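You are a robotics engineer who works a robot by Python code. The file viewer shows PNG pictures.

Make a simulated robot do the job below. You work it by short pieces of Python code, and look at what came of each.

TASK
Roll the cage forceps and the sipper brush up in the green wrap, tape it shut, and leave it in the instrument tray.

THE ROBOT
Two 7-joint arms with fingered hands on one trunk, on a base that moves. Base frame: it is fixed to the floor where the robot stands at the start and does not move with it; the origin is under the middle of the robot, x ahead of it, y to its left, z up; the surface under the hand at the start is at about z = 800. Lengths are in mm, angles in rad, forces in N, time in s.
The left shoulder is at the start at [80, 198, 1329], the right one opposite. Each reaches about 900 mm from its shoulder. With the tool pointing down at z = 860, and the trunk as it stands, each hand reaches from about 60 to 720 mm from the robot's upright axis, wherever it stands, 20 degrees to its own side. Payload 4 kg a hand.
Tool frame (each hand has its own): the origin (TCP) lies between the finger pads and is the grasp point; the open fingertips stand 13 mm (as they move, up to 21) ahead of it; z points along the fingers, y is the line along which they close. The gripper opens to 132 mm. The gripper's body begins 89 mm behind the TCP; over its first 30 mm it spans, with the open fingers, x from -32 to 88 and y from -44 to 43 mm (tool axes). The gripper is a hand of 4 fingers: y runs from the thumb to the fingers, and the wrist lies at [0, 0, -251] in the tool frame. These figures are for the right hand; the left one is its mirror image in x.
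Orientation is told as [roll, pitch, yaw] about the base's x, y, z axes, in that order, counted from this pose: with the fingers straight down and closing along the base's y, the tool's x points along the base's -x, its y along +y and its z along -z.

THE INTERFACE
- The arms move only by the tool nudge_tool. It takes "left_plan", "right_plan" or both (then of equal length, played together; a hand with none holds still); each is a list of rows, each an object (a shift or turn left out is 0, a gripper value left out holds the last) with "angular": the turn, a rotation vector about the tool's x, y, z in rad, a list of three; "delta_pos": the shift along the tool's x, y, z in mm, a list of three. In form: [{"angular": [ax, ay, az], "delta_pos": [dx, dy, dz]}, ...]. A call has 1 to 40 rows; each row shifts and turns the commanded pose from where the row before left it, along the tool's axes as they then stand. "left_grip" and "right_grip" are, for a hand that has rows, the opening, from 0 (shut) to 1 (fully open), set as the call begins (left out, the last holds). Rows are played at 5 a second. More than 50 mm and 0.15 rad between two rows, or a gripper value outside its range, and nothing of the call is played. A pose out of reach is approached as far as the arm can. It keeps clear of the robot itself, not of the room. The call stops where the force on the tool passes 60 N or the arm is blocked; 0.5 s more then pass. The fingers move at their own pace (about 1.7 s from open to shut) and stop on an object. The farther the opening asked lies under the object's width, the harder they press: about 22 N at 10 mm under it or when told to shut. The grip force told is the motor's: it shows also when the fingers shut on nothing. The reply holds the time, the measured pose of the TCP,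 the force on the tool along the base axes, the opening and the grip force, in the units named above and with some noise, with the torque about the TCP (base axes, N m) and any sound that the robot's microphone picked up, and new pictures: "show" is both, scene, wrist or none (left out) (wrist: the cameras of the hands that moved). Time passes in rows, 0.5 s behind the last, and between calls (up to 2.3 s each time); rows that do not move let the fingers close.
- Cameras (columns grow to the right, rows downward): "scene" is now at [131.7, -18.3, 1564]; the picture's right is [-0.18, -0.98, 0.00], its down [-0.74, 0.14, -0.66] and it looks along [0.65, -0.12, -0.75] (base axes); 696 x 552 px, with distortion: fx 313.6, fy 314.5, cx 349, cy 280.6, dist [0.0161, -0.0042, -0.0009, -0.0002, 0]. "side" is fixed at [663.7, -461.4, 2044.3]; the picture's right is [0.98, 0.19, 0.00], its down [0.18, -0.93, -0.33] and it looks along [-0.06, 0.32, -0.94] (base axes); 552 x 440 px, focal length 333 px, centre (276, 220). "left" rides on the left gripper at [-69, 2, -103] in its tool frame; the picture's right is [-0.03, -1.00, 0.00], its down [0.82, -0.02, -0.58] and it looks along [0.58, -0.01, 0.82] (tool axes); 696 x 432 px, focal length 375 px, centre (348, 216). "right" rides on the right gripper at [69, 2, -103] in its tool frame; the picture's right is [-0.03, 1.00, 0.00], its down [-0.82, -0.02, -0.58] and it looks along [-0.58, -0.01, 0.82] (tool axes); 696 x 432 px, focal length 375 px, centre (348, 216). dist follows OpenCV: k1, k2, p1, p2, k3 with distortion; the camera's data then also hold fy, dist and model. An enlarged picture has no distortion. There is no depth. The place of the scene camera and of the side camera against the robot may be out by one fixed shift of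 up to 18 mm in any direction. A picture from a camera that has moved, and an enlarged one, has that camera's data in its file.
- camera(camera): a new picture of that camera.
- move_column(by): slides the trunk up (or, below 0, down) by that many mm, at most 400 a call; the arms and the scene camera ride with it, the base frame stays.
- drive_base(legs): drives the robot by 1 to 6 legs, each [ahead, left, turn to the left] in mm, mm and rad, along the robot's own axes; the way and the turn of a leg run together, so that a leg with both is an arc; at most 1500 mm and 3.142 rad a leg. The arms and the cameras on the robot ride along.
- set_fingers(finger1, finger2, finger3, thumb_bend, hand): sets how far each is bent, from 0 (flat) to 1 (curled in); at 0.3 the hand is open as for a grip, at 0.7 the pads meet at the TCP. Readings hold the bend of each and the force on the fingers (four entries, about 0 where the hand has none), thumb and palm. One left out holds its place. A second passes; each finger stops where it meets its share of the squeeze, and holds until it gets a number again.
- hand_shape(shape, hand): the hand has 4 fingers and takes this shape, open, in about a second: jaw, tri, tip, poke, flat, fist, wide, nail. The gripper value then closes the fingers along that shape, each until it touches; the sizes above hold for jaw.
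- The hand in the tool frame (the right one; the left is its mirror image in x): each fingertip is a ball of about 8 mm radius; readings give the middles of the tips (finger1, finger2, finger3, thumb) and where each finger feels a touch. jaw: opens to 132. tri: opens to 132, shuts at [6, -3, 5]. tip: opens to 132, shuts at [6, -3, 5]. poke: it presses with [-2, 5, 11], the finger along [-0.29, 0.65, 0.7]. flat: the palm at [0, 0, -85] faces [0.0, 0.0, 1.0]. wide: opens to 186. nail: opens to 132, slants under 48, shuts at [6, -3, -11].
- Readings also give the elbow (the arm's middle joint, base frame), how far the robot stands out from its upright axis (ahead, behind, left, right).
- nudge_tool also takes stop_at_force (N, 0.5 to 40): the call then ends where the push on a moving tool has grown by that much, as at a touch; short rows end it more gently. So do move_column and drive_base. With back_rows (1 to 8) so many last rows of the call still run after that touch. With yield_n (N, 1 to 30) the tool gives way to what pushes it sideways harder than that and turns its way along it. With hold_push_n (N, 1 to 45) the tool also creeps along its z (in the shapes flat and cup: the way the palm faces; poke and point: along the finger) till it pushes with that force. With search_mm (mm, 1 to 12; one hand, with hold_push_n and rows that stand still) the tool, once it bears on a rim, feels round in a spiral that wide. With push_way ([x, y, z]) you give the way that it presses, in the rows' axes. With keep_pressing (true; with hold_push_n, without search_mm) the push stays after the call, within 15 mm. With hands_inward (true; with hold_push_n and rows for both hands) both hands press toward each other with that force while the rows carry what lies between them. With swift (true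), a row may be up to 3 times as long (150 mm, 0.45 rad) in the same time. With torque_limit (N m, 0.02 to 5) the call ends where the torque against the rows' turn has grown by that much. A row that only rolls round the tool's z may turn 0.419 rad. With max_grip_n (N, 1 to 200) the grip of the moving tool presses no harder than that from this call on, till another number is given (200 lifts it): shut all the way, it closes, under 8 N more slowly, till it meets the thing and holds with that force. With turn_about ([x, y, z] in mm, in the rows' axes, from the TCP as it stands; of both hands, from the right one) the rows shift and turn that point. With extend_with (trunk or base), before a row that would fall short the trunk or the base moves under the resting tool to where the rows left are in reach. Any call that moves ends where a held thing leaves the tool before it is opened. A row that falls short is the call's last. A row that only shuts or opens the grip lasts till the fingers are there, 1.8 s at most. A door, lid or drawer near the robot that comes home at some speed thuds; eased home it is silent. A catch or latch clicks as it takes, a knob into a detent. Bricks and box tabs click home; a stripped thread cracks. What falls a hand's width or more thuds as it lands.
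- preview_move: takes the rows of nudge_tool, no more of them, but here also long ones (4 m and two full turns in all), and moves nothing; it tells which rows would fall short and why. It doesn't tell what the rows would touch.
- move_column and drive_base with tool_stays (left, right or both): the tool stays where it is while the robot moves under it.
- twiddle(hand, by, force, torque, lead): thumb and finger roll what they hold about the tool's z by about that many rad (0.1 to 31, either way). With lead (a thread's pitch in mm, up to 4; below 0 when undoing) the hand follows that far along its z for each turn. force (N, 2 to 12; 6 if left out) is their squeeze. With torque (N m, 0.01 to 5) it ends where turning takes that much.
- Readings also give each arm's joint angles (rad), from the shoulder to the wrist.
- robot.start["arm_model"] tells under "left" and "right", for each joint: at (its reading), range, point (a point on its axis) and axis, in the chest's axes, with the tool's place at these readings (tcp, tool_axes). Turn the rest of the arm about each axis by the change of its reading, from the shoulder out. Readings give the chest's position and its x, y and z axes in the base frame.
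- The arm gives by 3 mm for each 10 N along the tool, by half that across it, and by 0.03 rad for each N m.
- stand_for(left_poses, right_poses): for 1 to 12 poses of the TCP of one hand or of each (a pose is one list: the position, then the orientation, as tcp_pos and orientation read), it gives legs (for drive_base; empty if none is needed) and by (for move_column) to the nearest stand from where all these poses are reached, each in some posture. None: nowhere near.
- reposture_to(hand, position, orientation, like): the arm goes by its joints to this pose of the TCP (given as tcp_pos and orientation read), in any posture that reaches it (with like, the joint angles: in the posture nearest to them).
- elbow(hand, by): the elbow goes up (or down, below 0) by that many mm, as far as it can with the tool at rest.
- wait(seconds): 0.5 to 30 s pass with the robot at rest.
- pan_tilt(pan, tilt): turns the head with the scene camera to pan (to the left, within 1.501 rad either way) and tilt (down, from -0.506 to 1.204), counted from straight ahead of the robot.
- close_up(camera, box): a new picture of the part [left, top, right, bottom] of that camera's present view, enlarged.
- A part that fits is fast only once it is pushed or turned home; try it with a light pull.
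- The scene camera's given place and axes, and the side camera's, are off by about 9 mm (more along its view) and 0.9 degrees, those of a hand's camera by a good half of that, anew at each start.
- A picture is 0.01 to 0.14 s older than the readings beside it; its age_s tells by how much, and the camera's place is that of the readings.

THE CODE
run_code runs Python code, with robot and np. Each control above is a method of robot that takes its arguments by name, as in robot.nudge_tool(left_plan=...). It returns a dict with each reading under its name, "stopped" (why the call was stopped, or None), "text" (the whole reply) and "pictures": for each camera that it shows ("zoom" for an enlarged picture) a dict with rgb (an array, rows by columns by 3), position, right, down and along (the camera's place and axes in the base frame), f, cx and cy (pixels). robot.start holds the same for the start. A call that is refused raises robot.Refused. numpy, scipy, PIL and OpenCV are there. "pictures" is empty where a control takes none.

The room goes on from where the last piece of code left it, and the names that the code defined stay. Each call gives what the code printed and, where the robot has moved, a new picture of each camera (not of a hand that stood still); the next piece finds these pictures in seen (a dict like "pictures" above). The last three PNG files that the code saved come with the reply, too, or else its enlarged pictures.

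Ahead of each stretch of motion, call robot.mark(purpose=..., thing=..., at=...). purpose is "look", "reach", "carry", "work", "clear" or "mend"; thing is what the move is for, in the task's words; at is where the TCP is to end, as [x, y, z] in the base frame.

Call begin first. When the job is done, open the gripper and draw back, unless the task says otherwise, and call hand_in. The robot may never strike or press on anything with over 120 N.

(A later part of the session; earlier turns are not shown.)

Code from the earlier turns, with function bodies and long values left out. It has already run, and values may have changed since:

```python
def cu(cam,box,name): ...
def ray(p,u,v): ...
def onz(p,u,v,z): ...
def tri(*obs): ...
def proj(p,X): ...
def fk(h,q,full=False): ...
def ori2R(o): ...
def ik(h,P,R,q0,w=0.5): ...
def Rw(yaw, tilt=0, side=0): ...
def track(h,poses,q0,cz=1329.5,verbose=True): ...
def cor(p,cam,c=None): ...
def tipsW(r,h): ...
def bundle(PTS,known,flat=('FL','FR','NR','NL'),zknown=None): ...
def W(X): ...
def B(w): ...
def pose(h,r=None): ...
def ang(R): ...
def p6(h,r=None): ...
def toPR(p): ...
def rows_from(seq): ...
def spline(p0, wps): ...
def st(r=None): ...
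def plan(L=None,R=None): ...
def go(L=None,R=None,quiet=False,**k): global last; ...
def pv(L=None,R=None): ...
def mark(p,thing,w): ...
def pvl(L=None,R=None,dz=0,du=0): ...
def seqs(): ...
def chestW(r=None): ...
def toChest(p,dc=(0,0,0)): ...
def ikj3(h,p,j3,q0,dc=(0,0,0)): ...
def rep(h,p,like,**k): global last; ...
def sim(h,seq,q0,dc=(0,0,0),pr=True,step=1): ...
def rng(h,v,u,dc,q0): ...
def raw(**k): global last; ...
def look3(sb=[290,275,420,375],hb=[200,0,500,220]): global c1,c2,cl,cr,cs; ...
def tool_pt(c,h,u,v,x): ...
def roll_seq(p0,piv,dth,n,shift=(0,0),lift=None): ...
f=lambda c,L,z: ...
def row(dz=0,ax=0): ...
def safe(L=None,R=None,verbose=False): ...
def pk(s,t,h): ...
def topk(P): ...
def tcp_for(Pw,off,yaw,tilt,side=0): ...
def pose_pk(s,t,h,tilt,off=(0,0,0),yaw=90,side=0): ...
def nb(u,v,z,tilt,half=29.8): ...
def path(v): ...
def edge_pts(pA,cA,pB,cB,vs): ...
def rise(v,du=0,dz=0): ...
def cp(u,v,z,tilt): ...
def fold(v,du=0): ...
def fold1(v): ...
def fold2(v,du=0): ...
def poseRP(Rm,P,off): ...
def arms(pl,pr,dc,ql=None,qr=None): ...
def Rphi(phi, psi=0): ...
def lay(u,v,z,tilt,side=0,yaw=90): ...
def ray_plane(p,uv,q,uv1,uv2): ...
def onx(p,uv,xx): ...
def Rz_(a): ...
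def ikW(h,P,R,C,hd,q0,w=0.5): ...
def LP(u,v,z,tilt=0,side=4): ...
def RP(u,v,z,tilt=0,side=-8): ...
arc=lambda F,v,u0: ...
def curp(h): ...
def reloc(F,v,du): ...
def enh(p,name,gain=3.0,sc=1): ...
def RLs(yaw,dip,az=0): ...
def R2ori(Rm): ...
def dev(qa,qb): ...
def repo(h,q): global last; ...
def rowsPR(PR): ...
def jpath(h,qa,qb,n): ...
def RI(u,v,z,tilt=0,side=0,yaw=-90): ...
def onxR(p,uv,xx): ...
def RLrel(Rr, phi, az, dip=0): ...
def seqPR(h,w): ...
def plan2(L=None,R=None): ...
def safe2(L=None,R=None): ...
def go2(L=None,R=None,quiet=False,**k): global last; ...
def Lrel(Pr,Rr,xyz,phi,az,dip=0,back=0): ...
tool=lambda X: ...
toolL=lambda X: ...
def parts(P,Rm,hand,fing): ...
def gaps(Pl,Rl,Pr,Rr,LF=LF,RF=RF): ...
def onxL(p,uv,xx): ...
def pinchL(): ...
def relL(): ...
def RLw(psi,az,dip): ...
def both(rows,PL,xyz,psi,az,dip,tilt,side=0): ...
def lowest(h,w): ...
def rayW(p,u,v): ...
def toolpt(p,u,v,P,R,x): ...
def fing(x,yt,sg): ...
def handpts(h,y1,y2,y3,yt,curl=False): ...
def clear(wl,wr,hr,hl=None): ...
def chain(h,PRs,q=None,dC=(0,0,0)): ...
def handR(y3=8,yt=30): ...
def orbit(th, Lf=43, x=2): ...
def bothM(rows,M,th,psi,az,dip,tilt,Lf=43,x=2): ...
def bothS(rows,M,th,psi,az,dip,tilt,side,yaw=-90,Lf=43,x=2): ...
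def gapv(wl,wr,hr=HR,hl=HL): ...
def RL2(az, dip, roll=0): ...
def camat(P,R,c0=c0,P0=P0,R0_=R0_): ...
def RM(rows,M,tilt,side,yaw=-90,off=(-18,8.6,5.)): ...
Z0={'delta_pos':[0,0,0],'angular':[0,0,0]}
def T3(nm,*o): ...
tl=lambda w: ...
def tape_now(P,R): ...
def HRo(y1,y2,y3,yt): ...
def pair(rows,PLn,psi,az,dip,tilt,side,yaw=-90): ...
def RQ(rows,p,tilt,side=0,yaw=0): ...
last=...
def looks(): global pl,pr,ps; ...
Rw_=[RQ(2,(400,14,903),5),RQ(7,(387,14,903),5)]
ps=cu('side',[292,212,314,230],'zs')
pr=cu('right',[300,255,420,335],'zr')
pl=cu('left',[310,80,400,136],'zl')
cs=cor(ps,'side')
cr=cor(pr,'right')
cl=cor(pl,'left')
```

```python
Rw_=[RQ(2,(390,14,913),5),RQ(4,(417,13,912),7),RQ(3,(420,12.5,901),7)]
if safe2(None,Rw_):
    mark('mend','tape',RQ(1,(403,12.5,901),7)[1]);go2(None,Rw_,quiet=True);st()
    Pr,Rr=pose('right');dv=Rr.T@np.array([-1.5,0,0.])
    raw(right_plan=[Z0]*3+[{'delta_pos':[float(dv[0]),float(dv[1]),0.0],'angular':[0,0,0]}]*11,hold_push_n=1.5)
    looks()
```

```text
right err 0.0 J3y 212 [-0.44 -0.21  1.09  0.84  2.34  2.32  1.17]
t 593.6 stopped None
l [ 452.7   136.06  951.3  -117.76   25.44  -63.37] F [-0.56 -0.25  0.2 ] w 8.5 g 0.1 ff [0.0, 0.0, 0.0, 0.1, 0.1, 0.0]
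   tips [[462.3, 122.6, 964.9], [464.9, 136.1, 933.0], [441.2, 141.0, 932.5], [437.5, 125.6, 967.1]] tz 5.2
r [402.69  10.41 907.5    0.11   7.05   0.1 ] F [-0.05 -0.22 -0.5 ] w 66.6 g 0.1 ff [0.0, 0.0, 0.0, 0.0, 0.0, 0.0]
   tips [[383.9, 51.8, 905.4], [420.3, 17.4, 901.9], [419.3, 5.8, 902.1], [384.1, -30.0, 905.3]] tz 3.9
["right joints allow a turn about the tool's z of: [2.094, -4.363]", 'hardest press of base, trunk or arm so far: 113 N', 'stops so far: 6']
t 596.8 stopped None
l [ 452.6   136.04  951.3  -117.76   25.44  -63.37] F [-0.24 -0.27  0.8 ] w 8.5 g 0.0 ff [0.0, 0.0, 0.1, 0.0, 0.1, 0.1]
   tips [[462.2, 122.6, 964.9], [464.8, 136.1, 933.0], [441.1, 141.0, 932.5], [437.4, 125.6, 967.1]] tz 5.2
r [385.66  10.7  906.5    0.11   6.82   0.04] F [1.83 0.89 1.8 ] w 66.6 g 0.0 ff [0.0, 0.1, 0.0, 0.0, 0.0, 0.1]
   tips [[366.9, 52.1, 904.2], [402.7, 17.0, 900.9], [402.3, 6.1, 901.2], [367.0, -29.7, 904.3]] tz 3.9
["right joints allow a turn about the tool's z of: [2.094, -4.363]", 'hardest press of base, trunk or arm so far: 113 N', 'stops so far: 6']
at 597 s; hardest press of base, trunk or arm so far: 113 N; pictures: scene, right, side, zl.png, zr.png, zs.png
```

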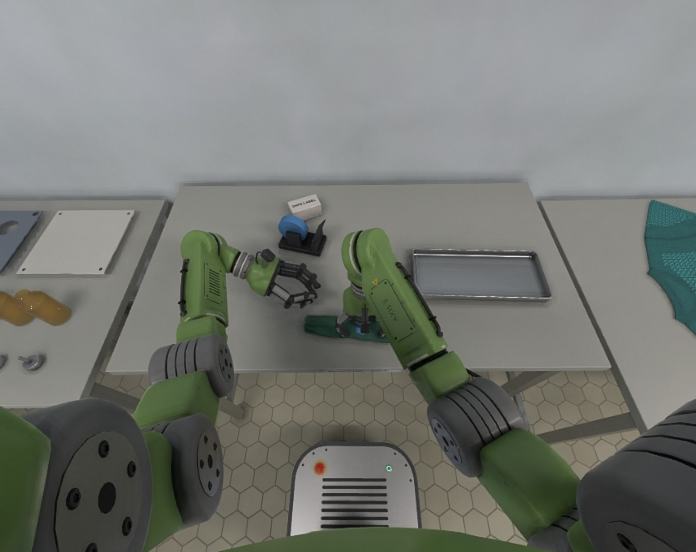

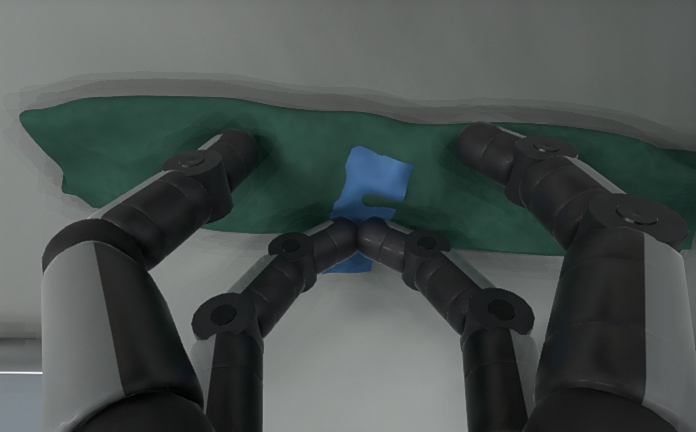

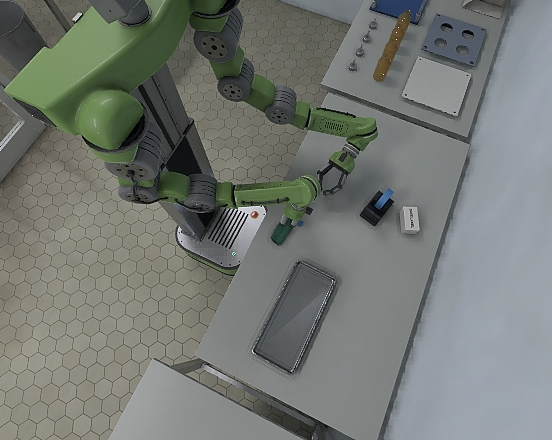

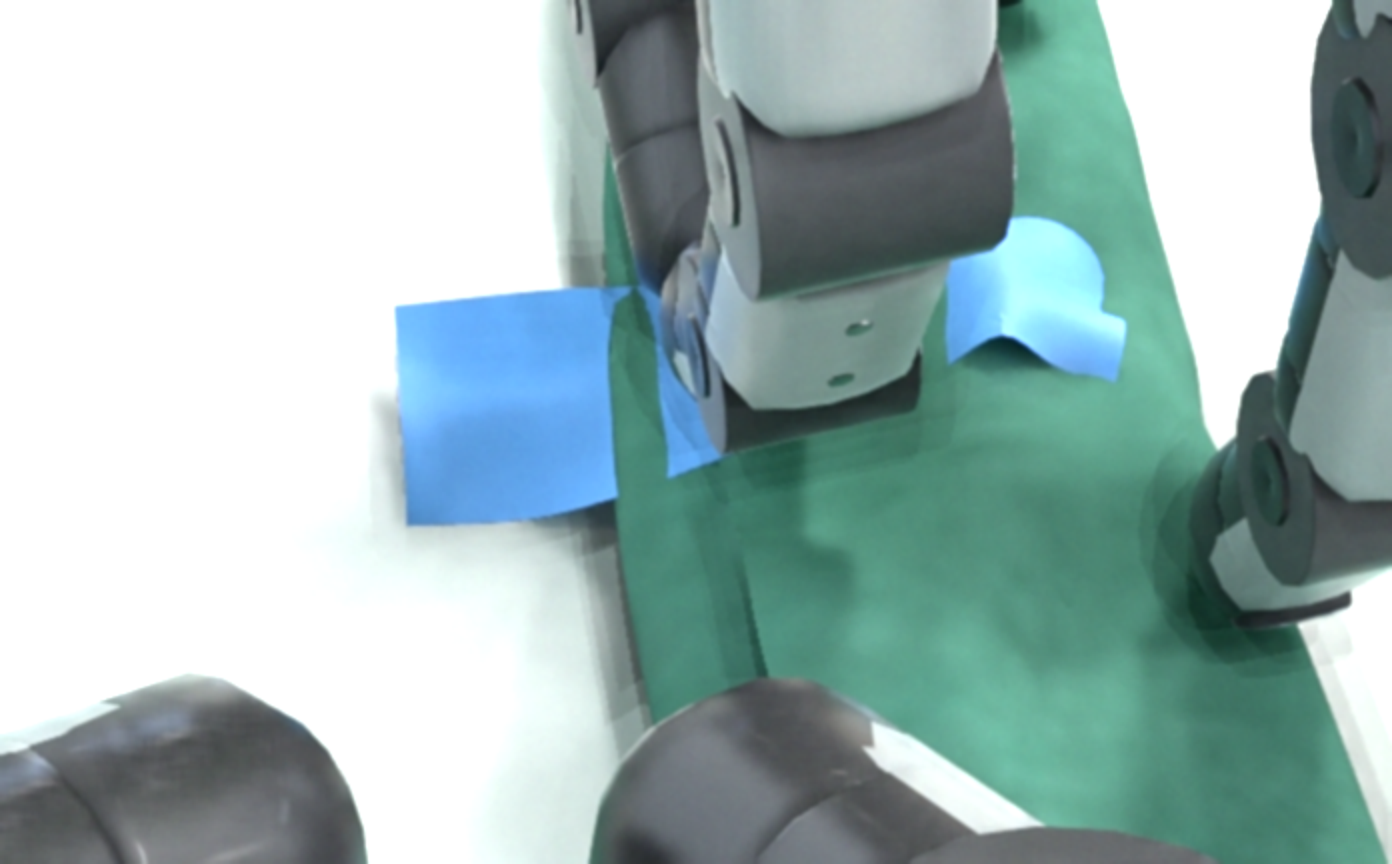

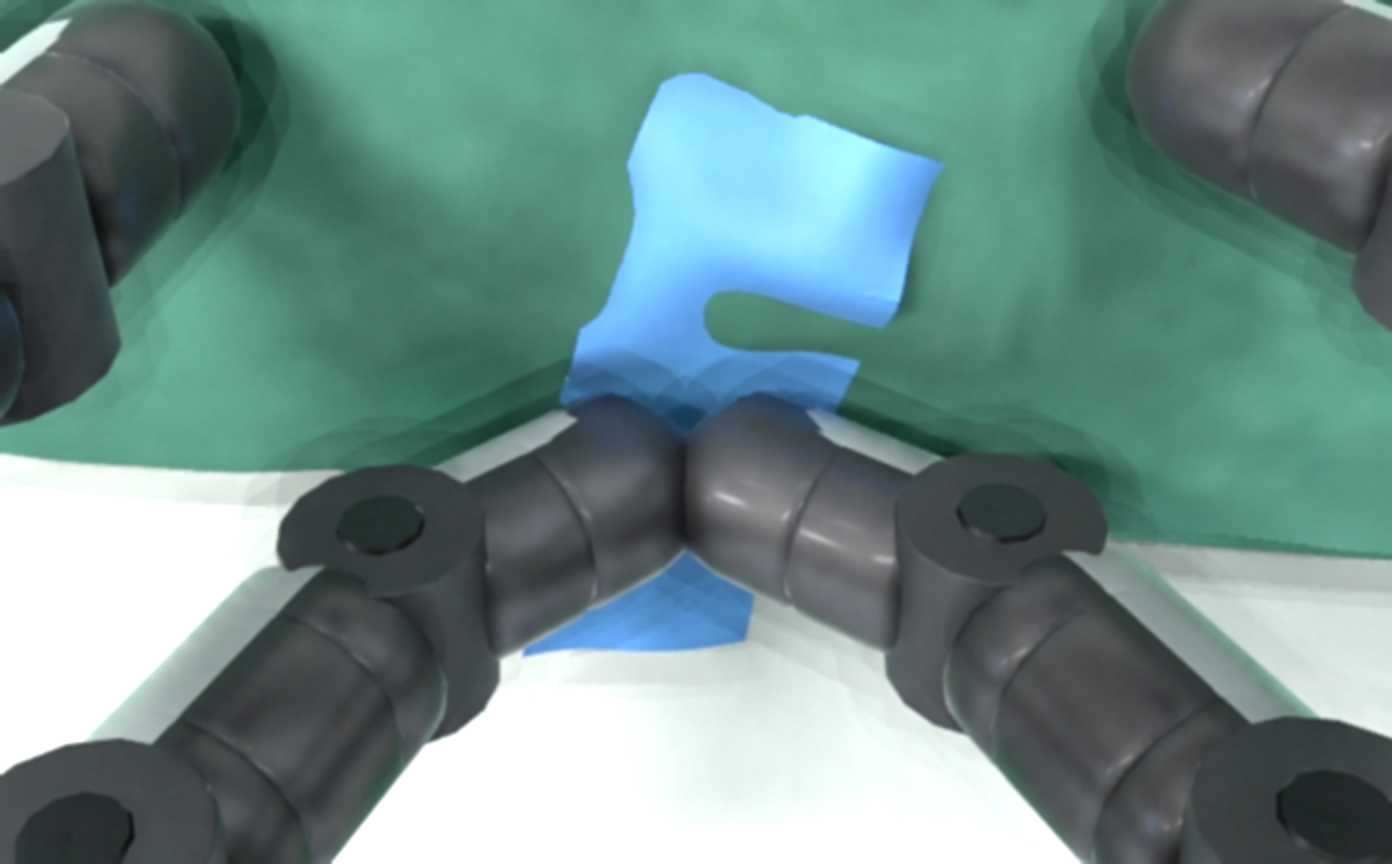

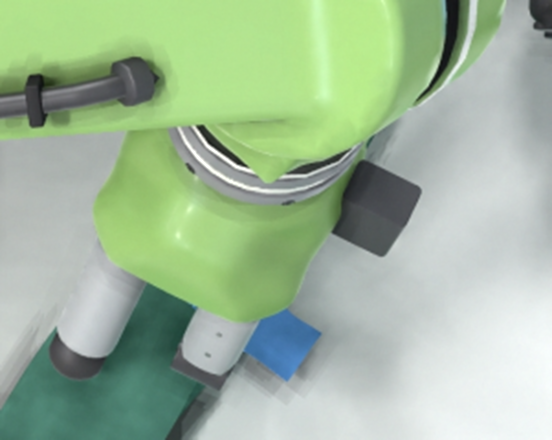

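```python
cs=cor(ps,'side');cr=cor(pr,'right');cl=cor(pl,'left')
def T3s(nm,*o):
    x,e=tri(*o);w=W(x);print(nm,w.round(1),e);return w
T3s('tail +v',(cl,407/2,525/2),(cr,746/2,640/2),(cs,322,335))
T3s('tail -v',(cl,396/2,308/2),(cr,523/2,656/2),(cs,289,380))
T3s('near +v',(cl,1116/2,381/2),(cr,944/2,164/2))
for z in (884,888,892): print(z,'root',f(cl,[(616/2,497/2),(610/2,290/2)],z),'shoulder',f(cl,[(669/2,478/2)],z),'seam',f(cl,[(725/2,470/2),(745/2,570/2),(765/2,670/2)],z),'far',f(cl,[(622/2,560/2),(650/2,710/2),(607/2,170/2)],z))
sc=robot.camera(camera='side')['pictures']['side'];p2=cu('side',[255,175,335,255],'zs');enh(p2,'zs',1.6,2)
```

```text
tail +v [434.9  18.  881.2] [1.8, 1.9, 0.3]
tail -v [431.8  -4.1 887.2] [2.0, 2.2, 0.4]
near +v [375.1  31.9 900.5] [1.4, 1.4]
884 root [[415.0, 23.0], [410.0, -4.0]] shoulder [[410.0, 21.0]] seam [[404.0, 21.0], [406.0, 34.0], [407.0, 45.0]] far [[416.0, 30.0], [418.0, 48.0], [406.0, -21.0]]
888 root [[416.0, 27.0], [411.0, 1.0]] shoulder [[411.0, 25.0]] seam [[406.0, 25.0], [407.0, 37.0], [408.0, 49.0]] far [[417.0, 34.0], [419.0, 51.0], [407.0, -16.0]]
892 root [[417.0, 30.0], [412.0, 5.0]] shoulder [[412.0, 29.0]] seam [[407.0, 29.0], [408.0, 41.0], [409.0, 52.0]] far [[418.0, 38.0], [420.0, 54.0], [409.0, -11.0]]
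at 597 s; hardest press of base, trunk or arm so far: 113 N; pictures: zs.png
```

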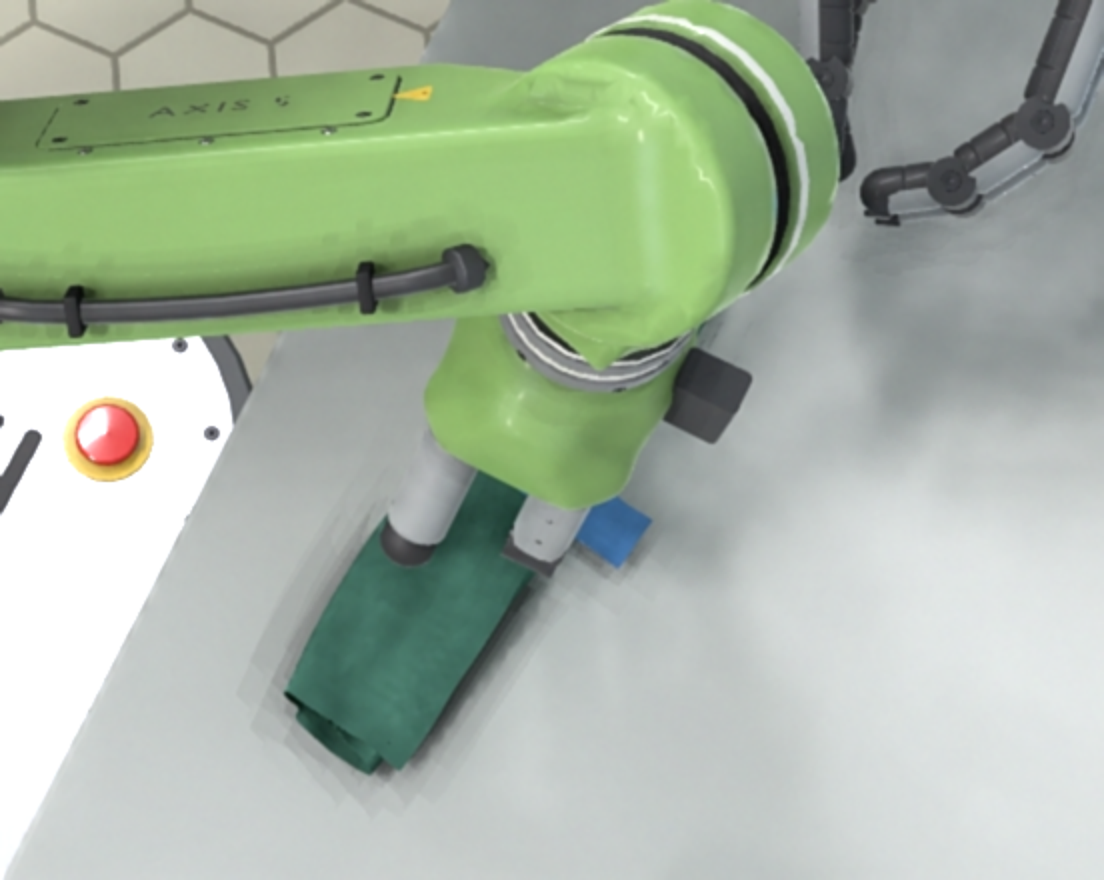

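```python
Rw_=[RQ(3,(404,11,908),13,0,-3),RQ(3,(410.5,10.5,905),22,0,-8),RQ(8,(410.5,10.5,890),23,0,-8)]
if safe2(None,Rw_):
    mark('work','tape',Rw_[-1][1]);go2(None,Rw_,stop_at_force=9)
    looks()
```

```text
right err 0.0 J3y 192 [-0.38  0.07  0.97  0.53  2.29  2.53  1.12]
t 598.0 stopped stopped in row 3 (right hand): the held thing left the tool; the commanded pose is now the measured one
l [ 451.87  136.47  951.5  -117.82   25.5   -63.42] F [-0.49  0.29 -0.1 ] w 8.5 g 0.0 ff [0.0, 0.0, 0.0, 0.0, 0.0, 0.0]
   tips [[461.4, 123.0, 965.1], [464.1, 136.5, 933.2], [440.4, 141.4, 932.7], [436.7, 126.0, 967.3]] tz 5.2
r [385.19  11.3  911.4   -1.92   9.63  -0.02] F [ 0.2  -0.36  0.1 ] w 66.6 g 0.0 ff [0.1, 0.0, 0.1, 0.0, 0.1, 0.1]
   tips [[367.8, 53.3, 909.8], [402.2, 17.0, 905.0], [401.3, 6.1, 905.3], [365.1, -28.5, 910.4]] tz 3.9
["right joints allow a turn about the tool's z of: [2.094, -4.363]", 'hardest press of base, trunk or arm so far: 113 N', 'stops so far: 6', 'stopped in row 3 (right hand): the held thing left the tool; the commanded pose is now the measured one']
at 598 s; hardest press of base, trunk or arm so far: 113 N; pictures: scene, right, side, zl.png, zr.png, zs.png
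```

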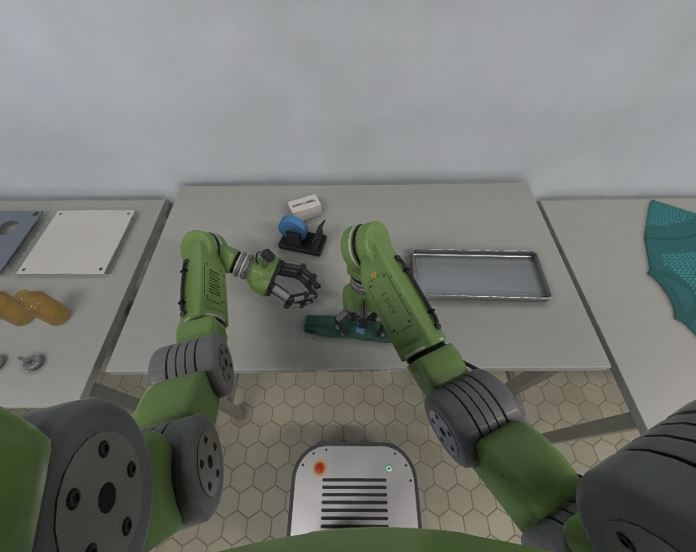

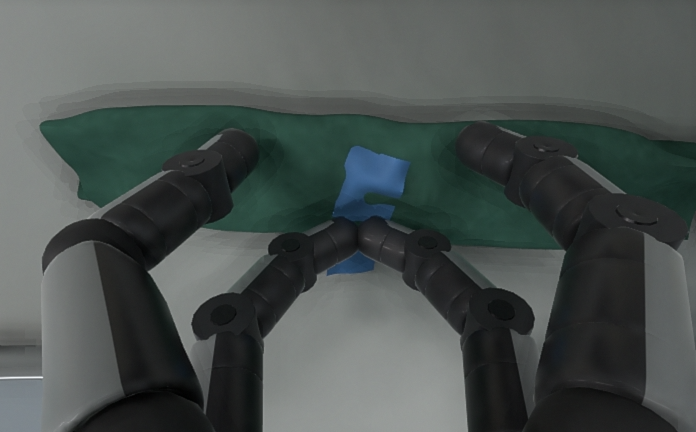

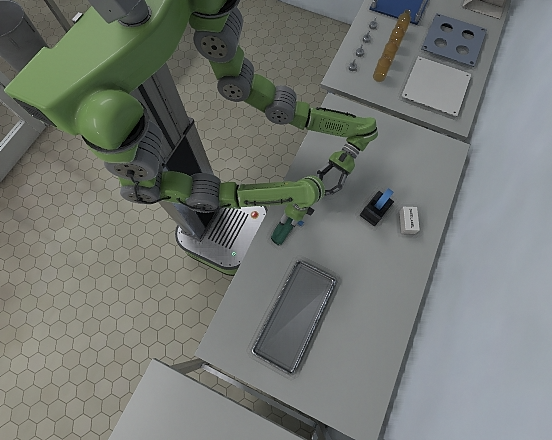

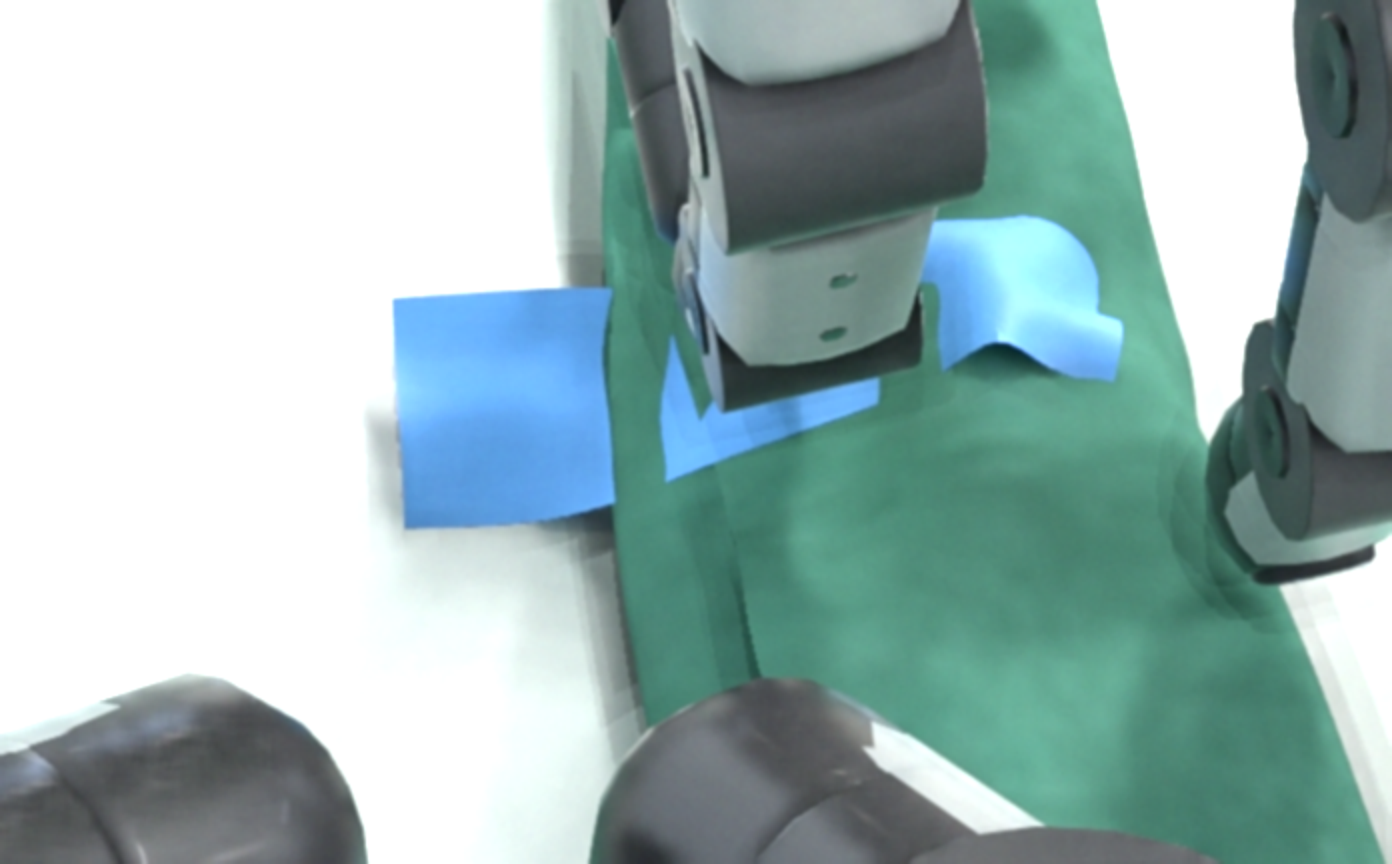

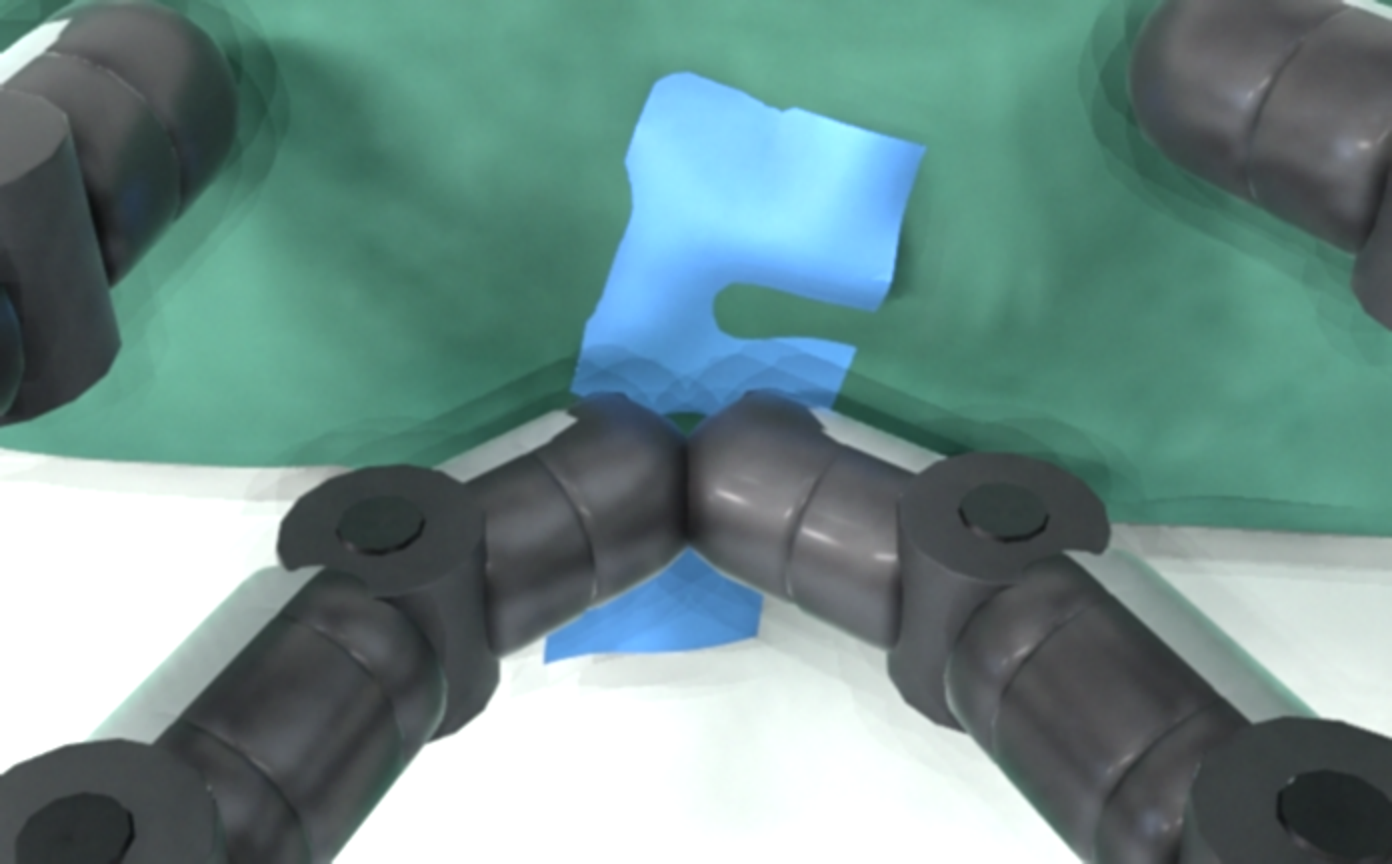

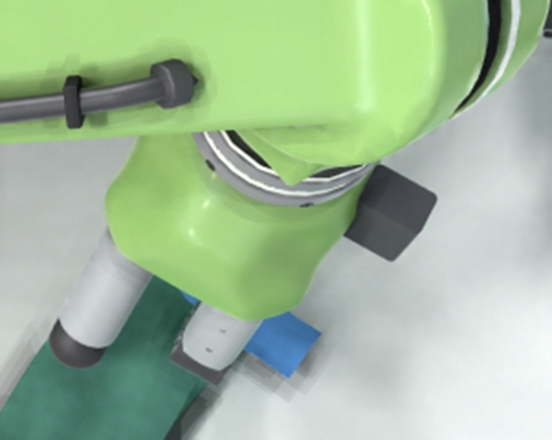

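```python
Rw_=[RQ(4,(410.5,10.5,906),21,0,-8),RQ(8,(410.5,10.5,890),23,0,-8)]
if safe2(None,Rw_):
    go2(None,Rw_,stop_at_force=9)
    looks()
```

```text
right err 0.0 J3y 192 [-0.38  0.08  0.96  0.53  2.29  2.53  1.12]
t 600.9 stopped None
l [ 452.17  135.72  950.8  -117.48   25.17  -63.37] F [-0.34  0.12  1.2 ] w 8.5 g 0.0 ff [0.0, 0.0, 0.1, 0.0, 0.0, 0.1]
   tips [[461.7, 122.3, 964.4], [464.4, 135.8, 932.5], [440.7, 140.7, 932.0], [437.0, 125.2, 966.6]] tz 5.2
r [395.07  13.06 900.5   -7.53  23.4    0.15] F [ 0.56 -0.16  0.1 ] w 66.6 g 0.0 ff [0.0, 0.0, 0.0, 0.0, 0.0, 0.0]
   tips [[381.7, 56.5, 901.5], [410.5, 17.0, 890.0], [408.8, 6.3, 891.0], [371.8, -24.6, 905.7]] tz 3.9
["right joints allow a turn about the tool's z of: [2.094, -4.189]", 'hardest press of base, trunk or arm so far: 113 N', 'stops so far: 6']
at 601 s; hardest press of base, trunk or arm so far: 113 N; pictures: scene, right, side, zl.png, zr.png, zs.png
```

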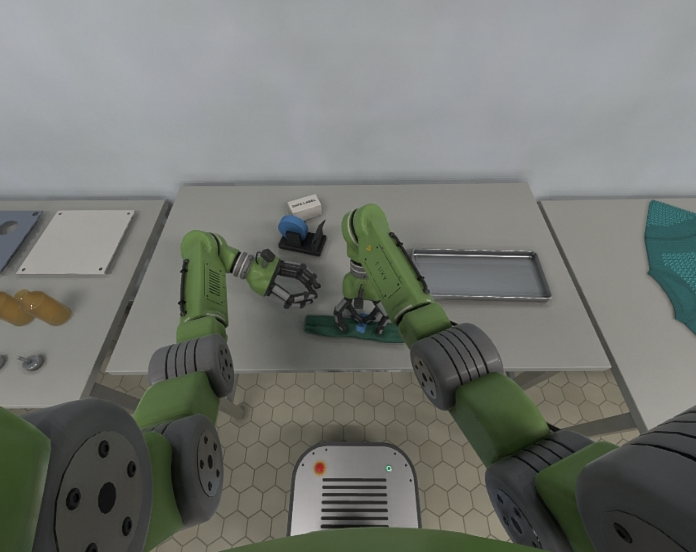

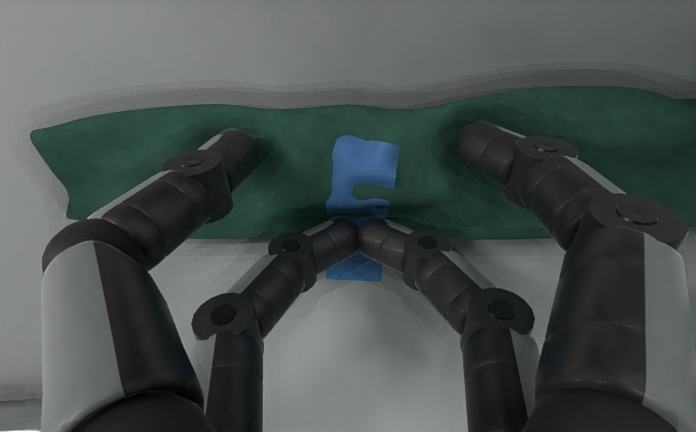

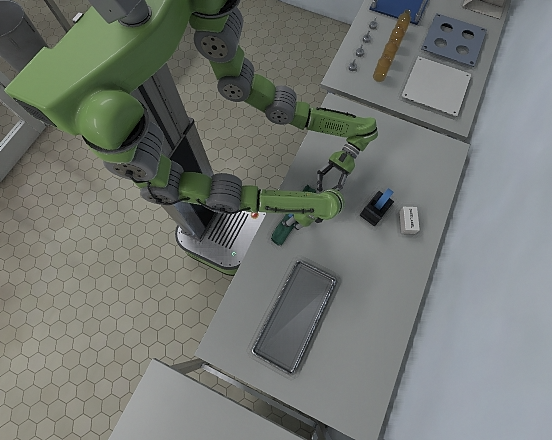

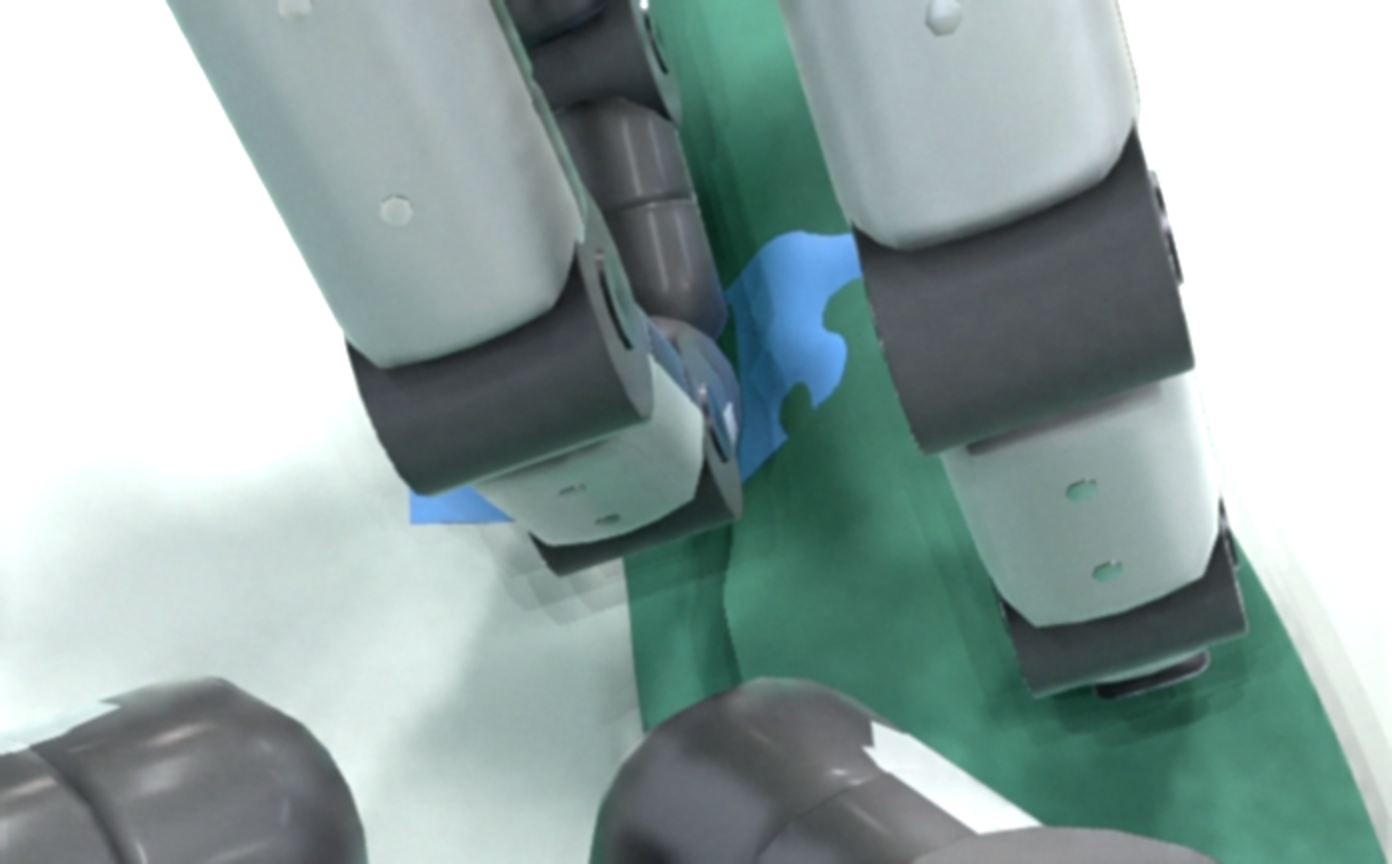

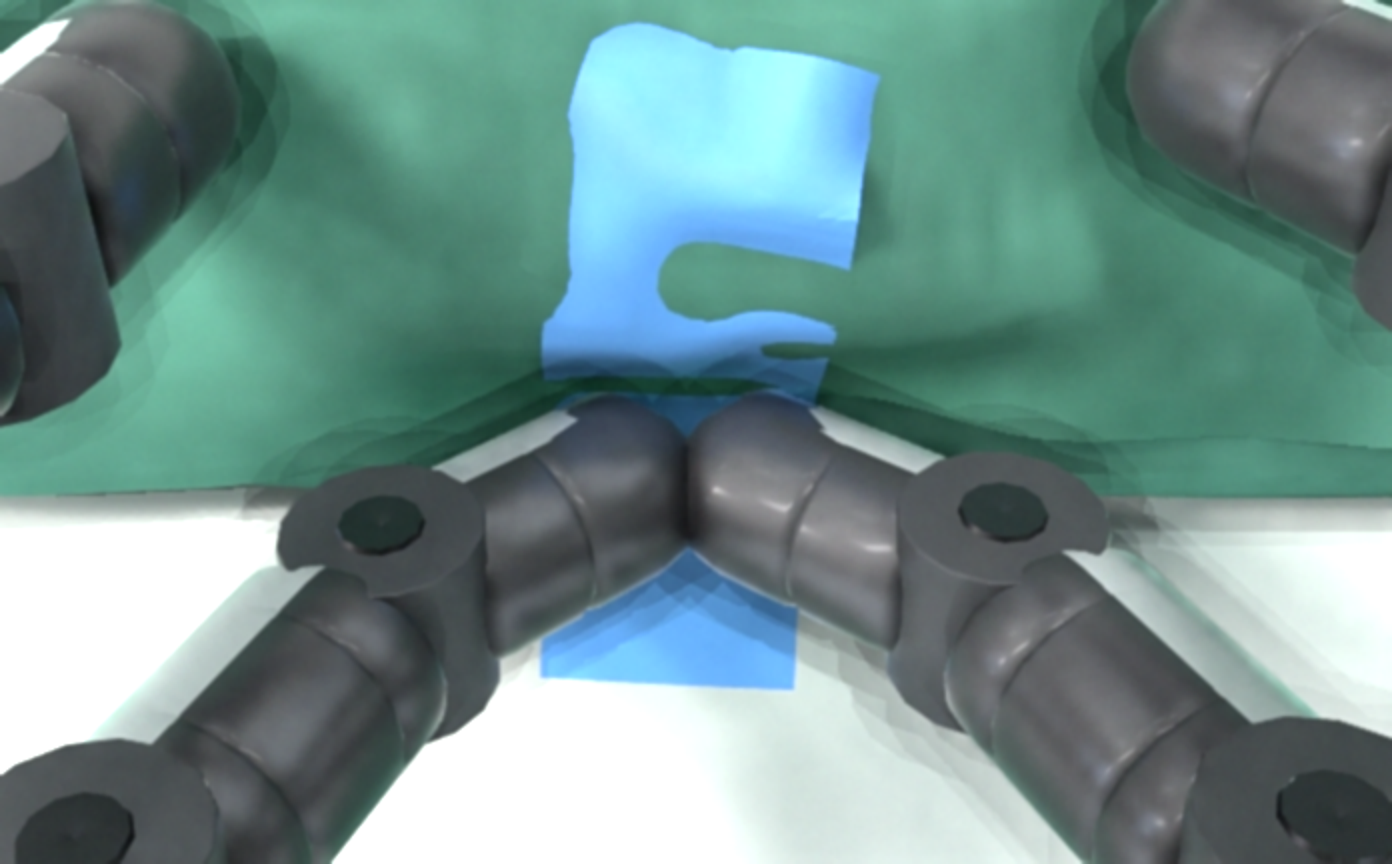

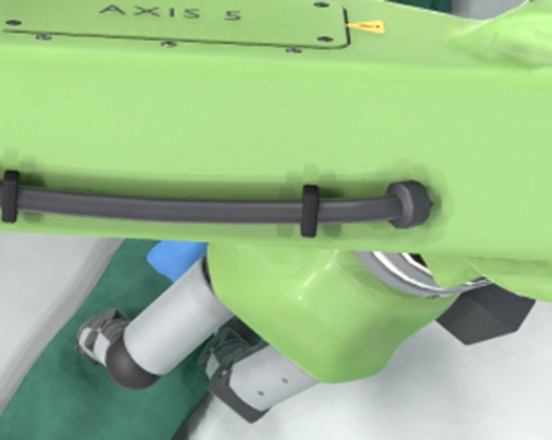

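```python
raw(right_plan=[Z0]*7,hold_push_n=7)
print(last['right_fingertips'],last.get('right_touch'))
looks()
```

```text
t 603.0 stopped None
l [ 451.78  135.62  951.1  -117.48   25.17  -63.37] F [ 1.17 -0.11  0.  ] w 8.5 g 0.0 ff [0.0, 0.1, 0.0, 0.1, 0.1, 0.0]
   tips [[461.4, 122.2, 964.7], [464.0, 135.7, 932.8], [440.3, 140.6, 932.3], [436.6, 125.1, 966.9]] tz 5.2
r [395.13  13.6  900.2   -7.49  23.12   0.5 ] F [1.5  0.19 7.  ] w 66.6 g 1.8 ff [0.8, 1.0, 1.5, 0.0, 0.0, 0.0]
   tips [[381.8, 57.1, 901.4], [411.0, 17.5, 889.6], [408.9, 6.8, 890.7], [371.8, -24.0, 905.0]] tz 4.0
["right joints allow a turn about the tool's z of: [2.094, -4.189]", 'hardest press of base, trunk or arm so far: 113 N', 'stops so far: 6']
[[18.3, 41.4, 4.5], [-18.1, 6.3, 3.6], [-17.1, -4.6, 3.3], [18.3, -40.4, 4.4]] [[14.2, 42.3, 14.1], [-21.5, 2.8, 11.8], [-22.2, -4.0, 12.0], None]
at 603 s; hardest press of base, trunk or arm so far: 113 N; pictures: scene, side, zl.png, zr.png, zs.png
```

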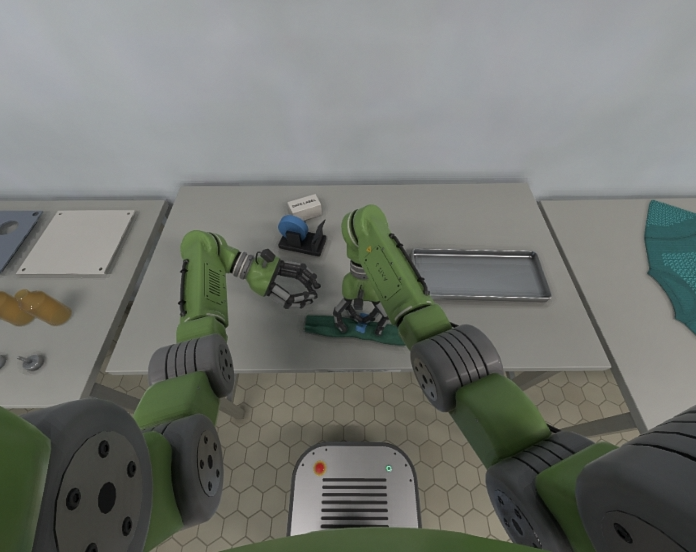

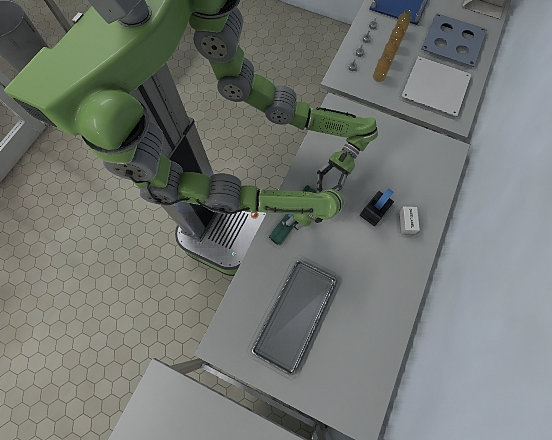

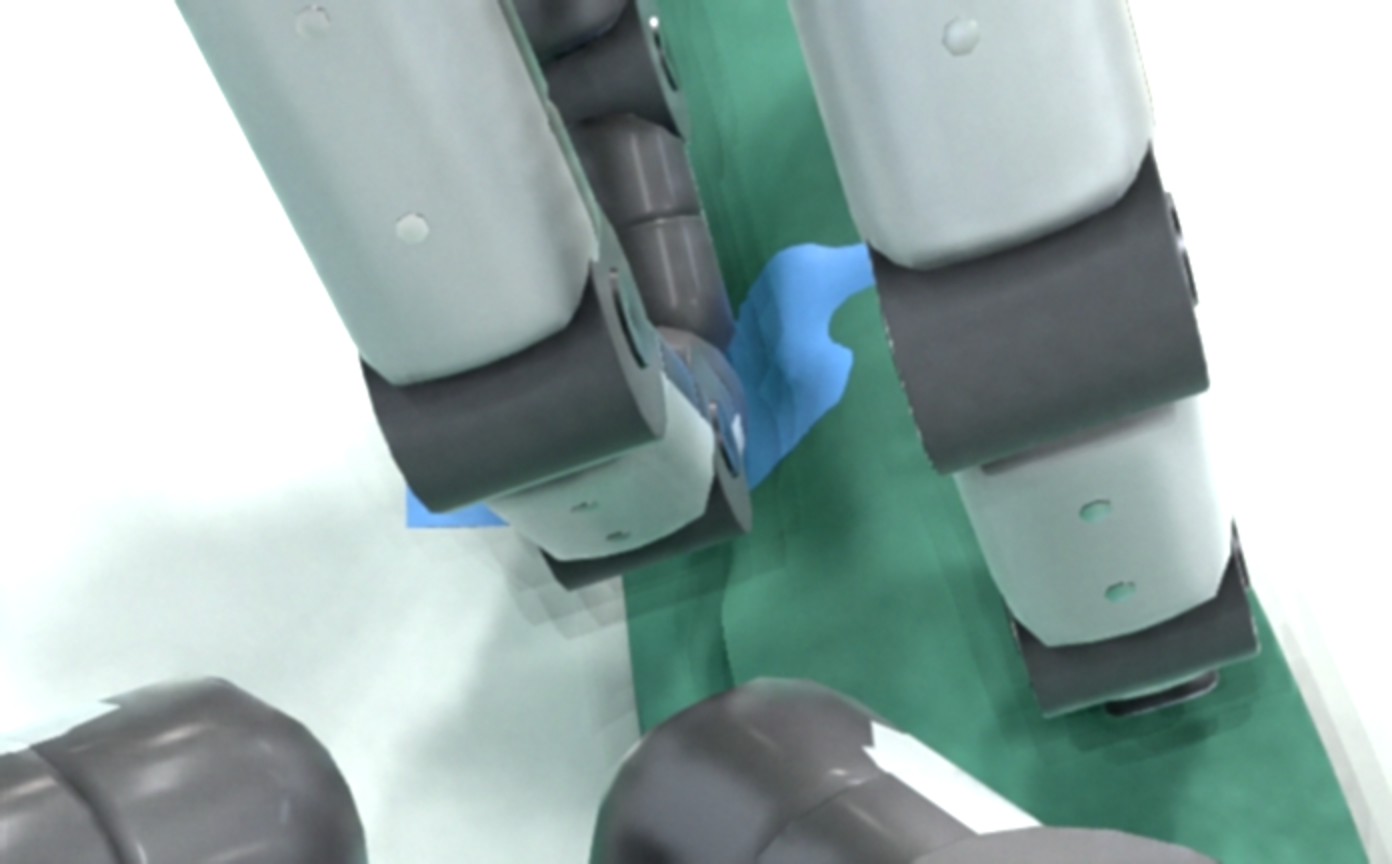

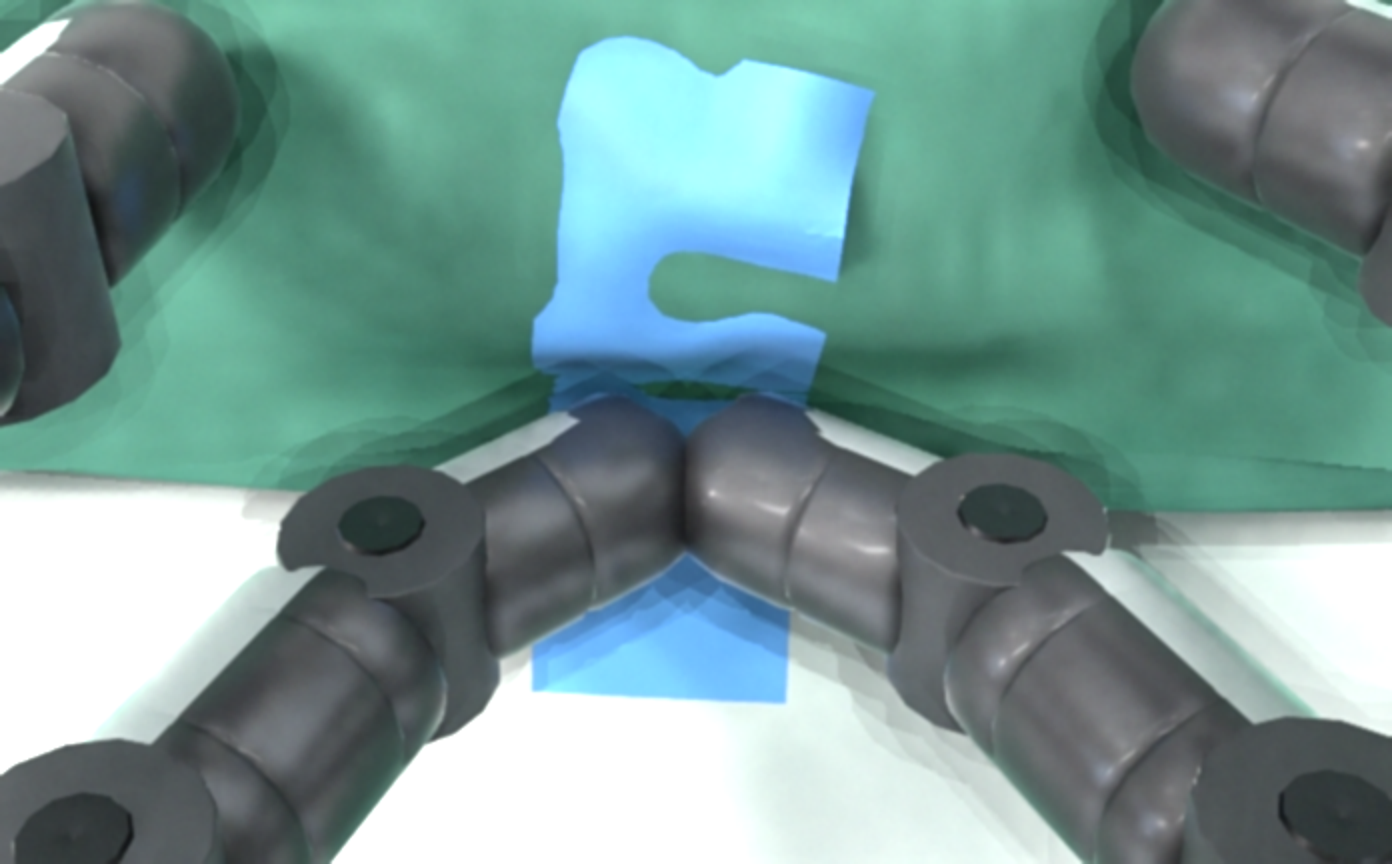

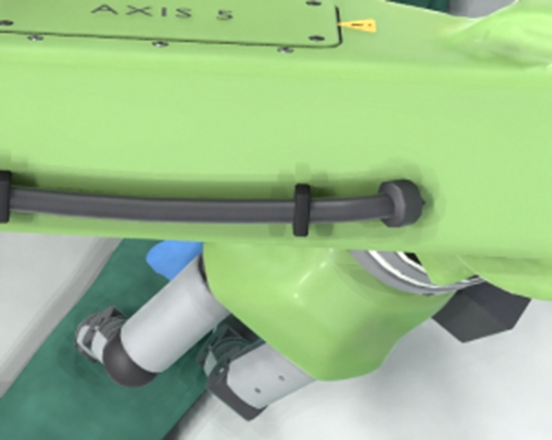

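```python
def go2c(L=None,R=None,**k):
    # go on after a false 'held thing left' stop
    go2(L,R,quiet=True,**k)
    if last['stopped'] and 'held thing left' in last['stopped']:
        import re
        n=int(re.search(r'row (\d+)',last['stopped']).group(1));print('resuming after row',n)
        def rest(w):
            if w is None: return None
            out=[];c=0
            for x in w:
                c+=x[0]
                if c>n-1: out.append((min(x[0],c-n+2) if not out else x[0],)+tuple(x[1:]))
            return out
        go2(rest(L),rest(R),quiet=True,**{a:b for a,b in k.items() if 'grip' not in a})
    st()
Rw_=[RQ(4,(410,11,910),20,0,-8),RQ(5,(381,18,913),4,0,-10),RQ(7,(380,18.5,898),3,0,-10)]
if safe2(None,Rw_):
    mark('work','tape',Rw_[-1][1]);go2c(None,Rw_,stop_at_force=7)
    looks()
```

```text
right err 0.0 J3y 193 [-0.53 -0.38  1.06  1.1   2.32  2.31  1.43]
resuming after row 1
t 608.0 stopped None
l [ 452.36  136.18  952.4  -117.93   25.6   -63.39] F [ 0.48  0.54 -0.9 ] w 8.5 g 0.1 ff [0.1, 0.1, 0.0, 0.0, 0.0, 0.1]
   tips [[461.9, 122.7, 966.0], [464.6, 136.2, 934.1], [440.9, 141.1, 933.6], [437.2, 125.7, 968.2]] tz 5.2
r [361.72  22.01 906.4   -9.9    2.71   0.12] F [-1.    0.67  5.3 ] w 66.1 g 0.1 ff [0.0, 0.0, 0.0, 0.0, 0.0, 0.1]
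   tips [[350.6, 65.6, 901.8], [380.5, 24.8, 901.2], [377.6, 14.5, 902.3], [336.6, -14.6, 903.1]] tz 4.3
["right joints allow a turn about the tool's z of: [1.745, -4.538]", 'hardest press of base, trunk or arm so far: 113 N', 'stops so far: 6']
at 608 s; hardest press of base, trunk or arm so far: 113 N; pictures: scene, right, side, zl.png, zr.png, zs.png
```

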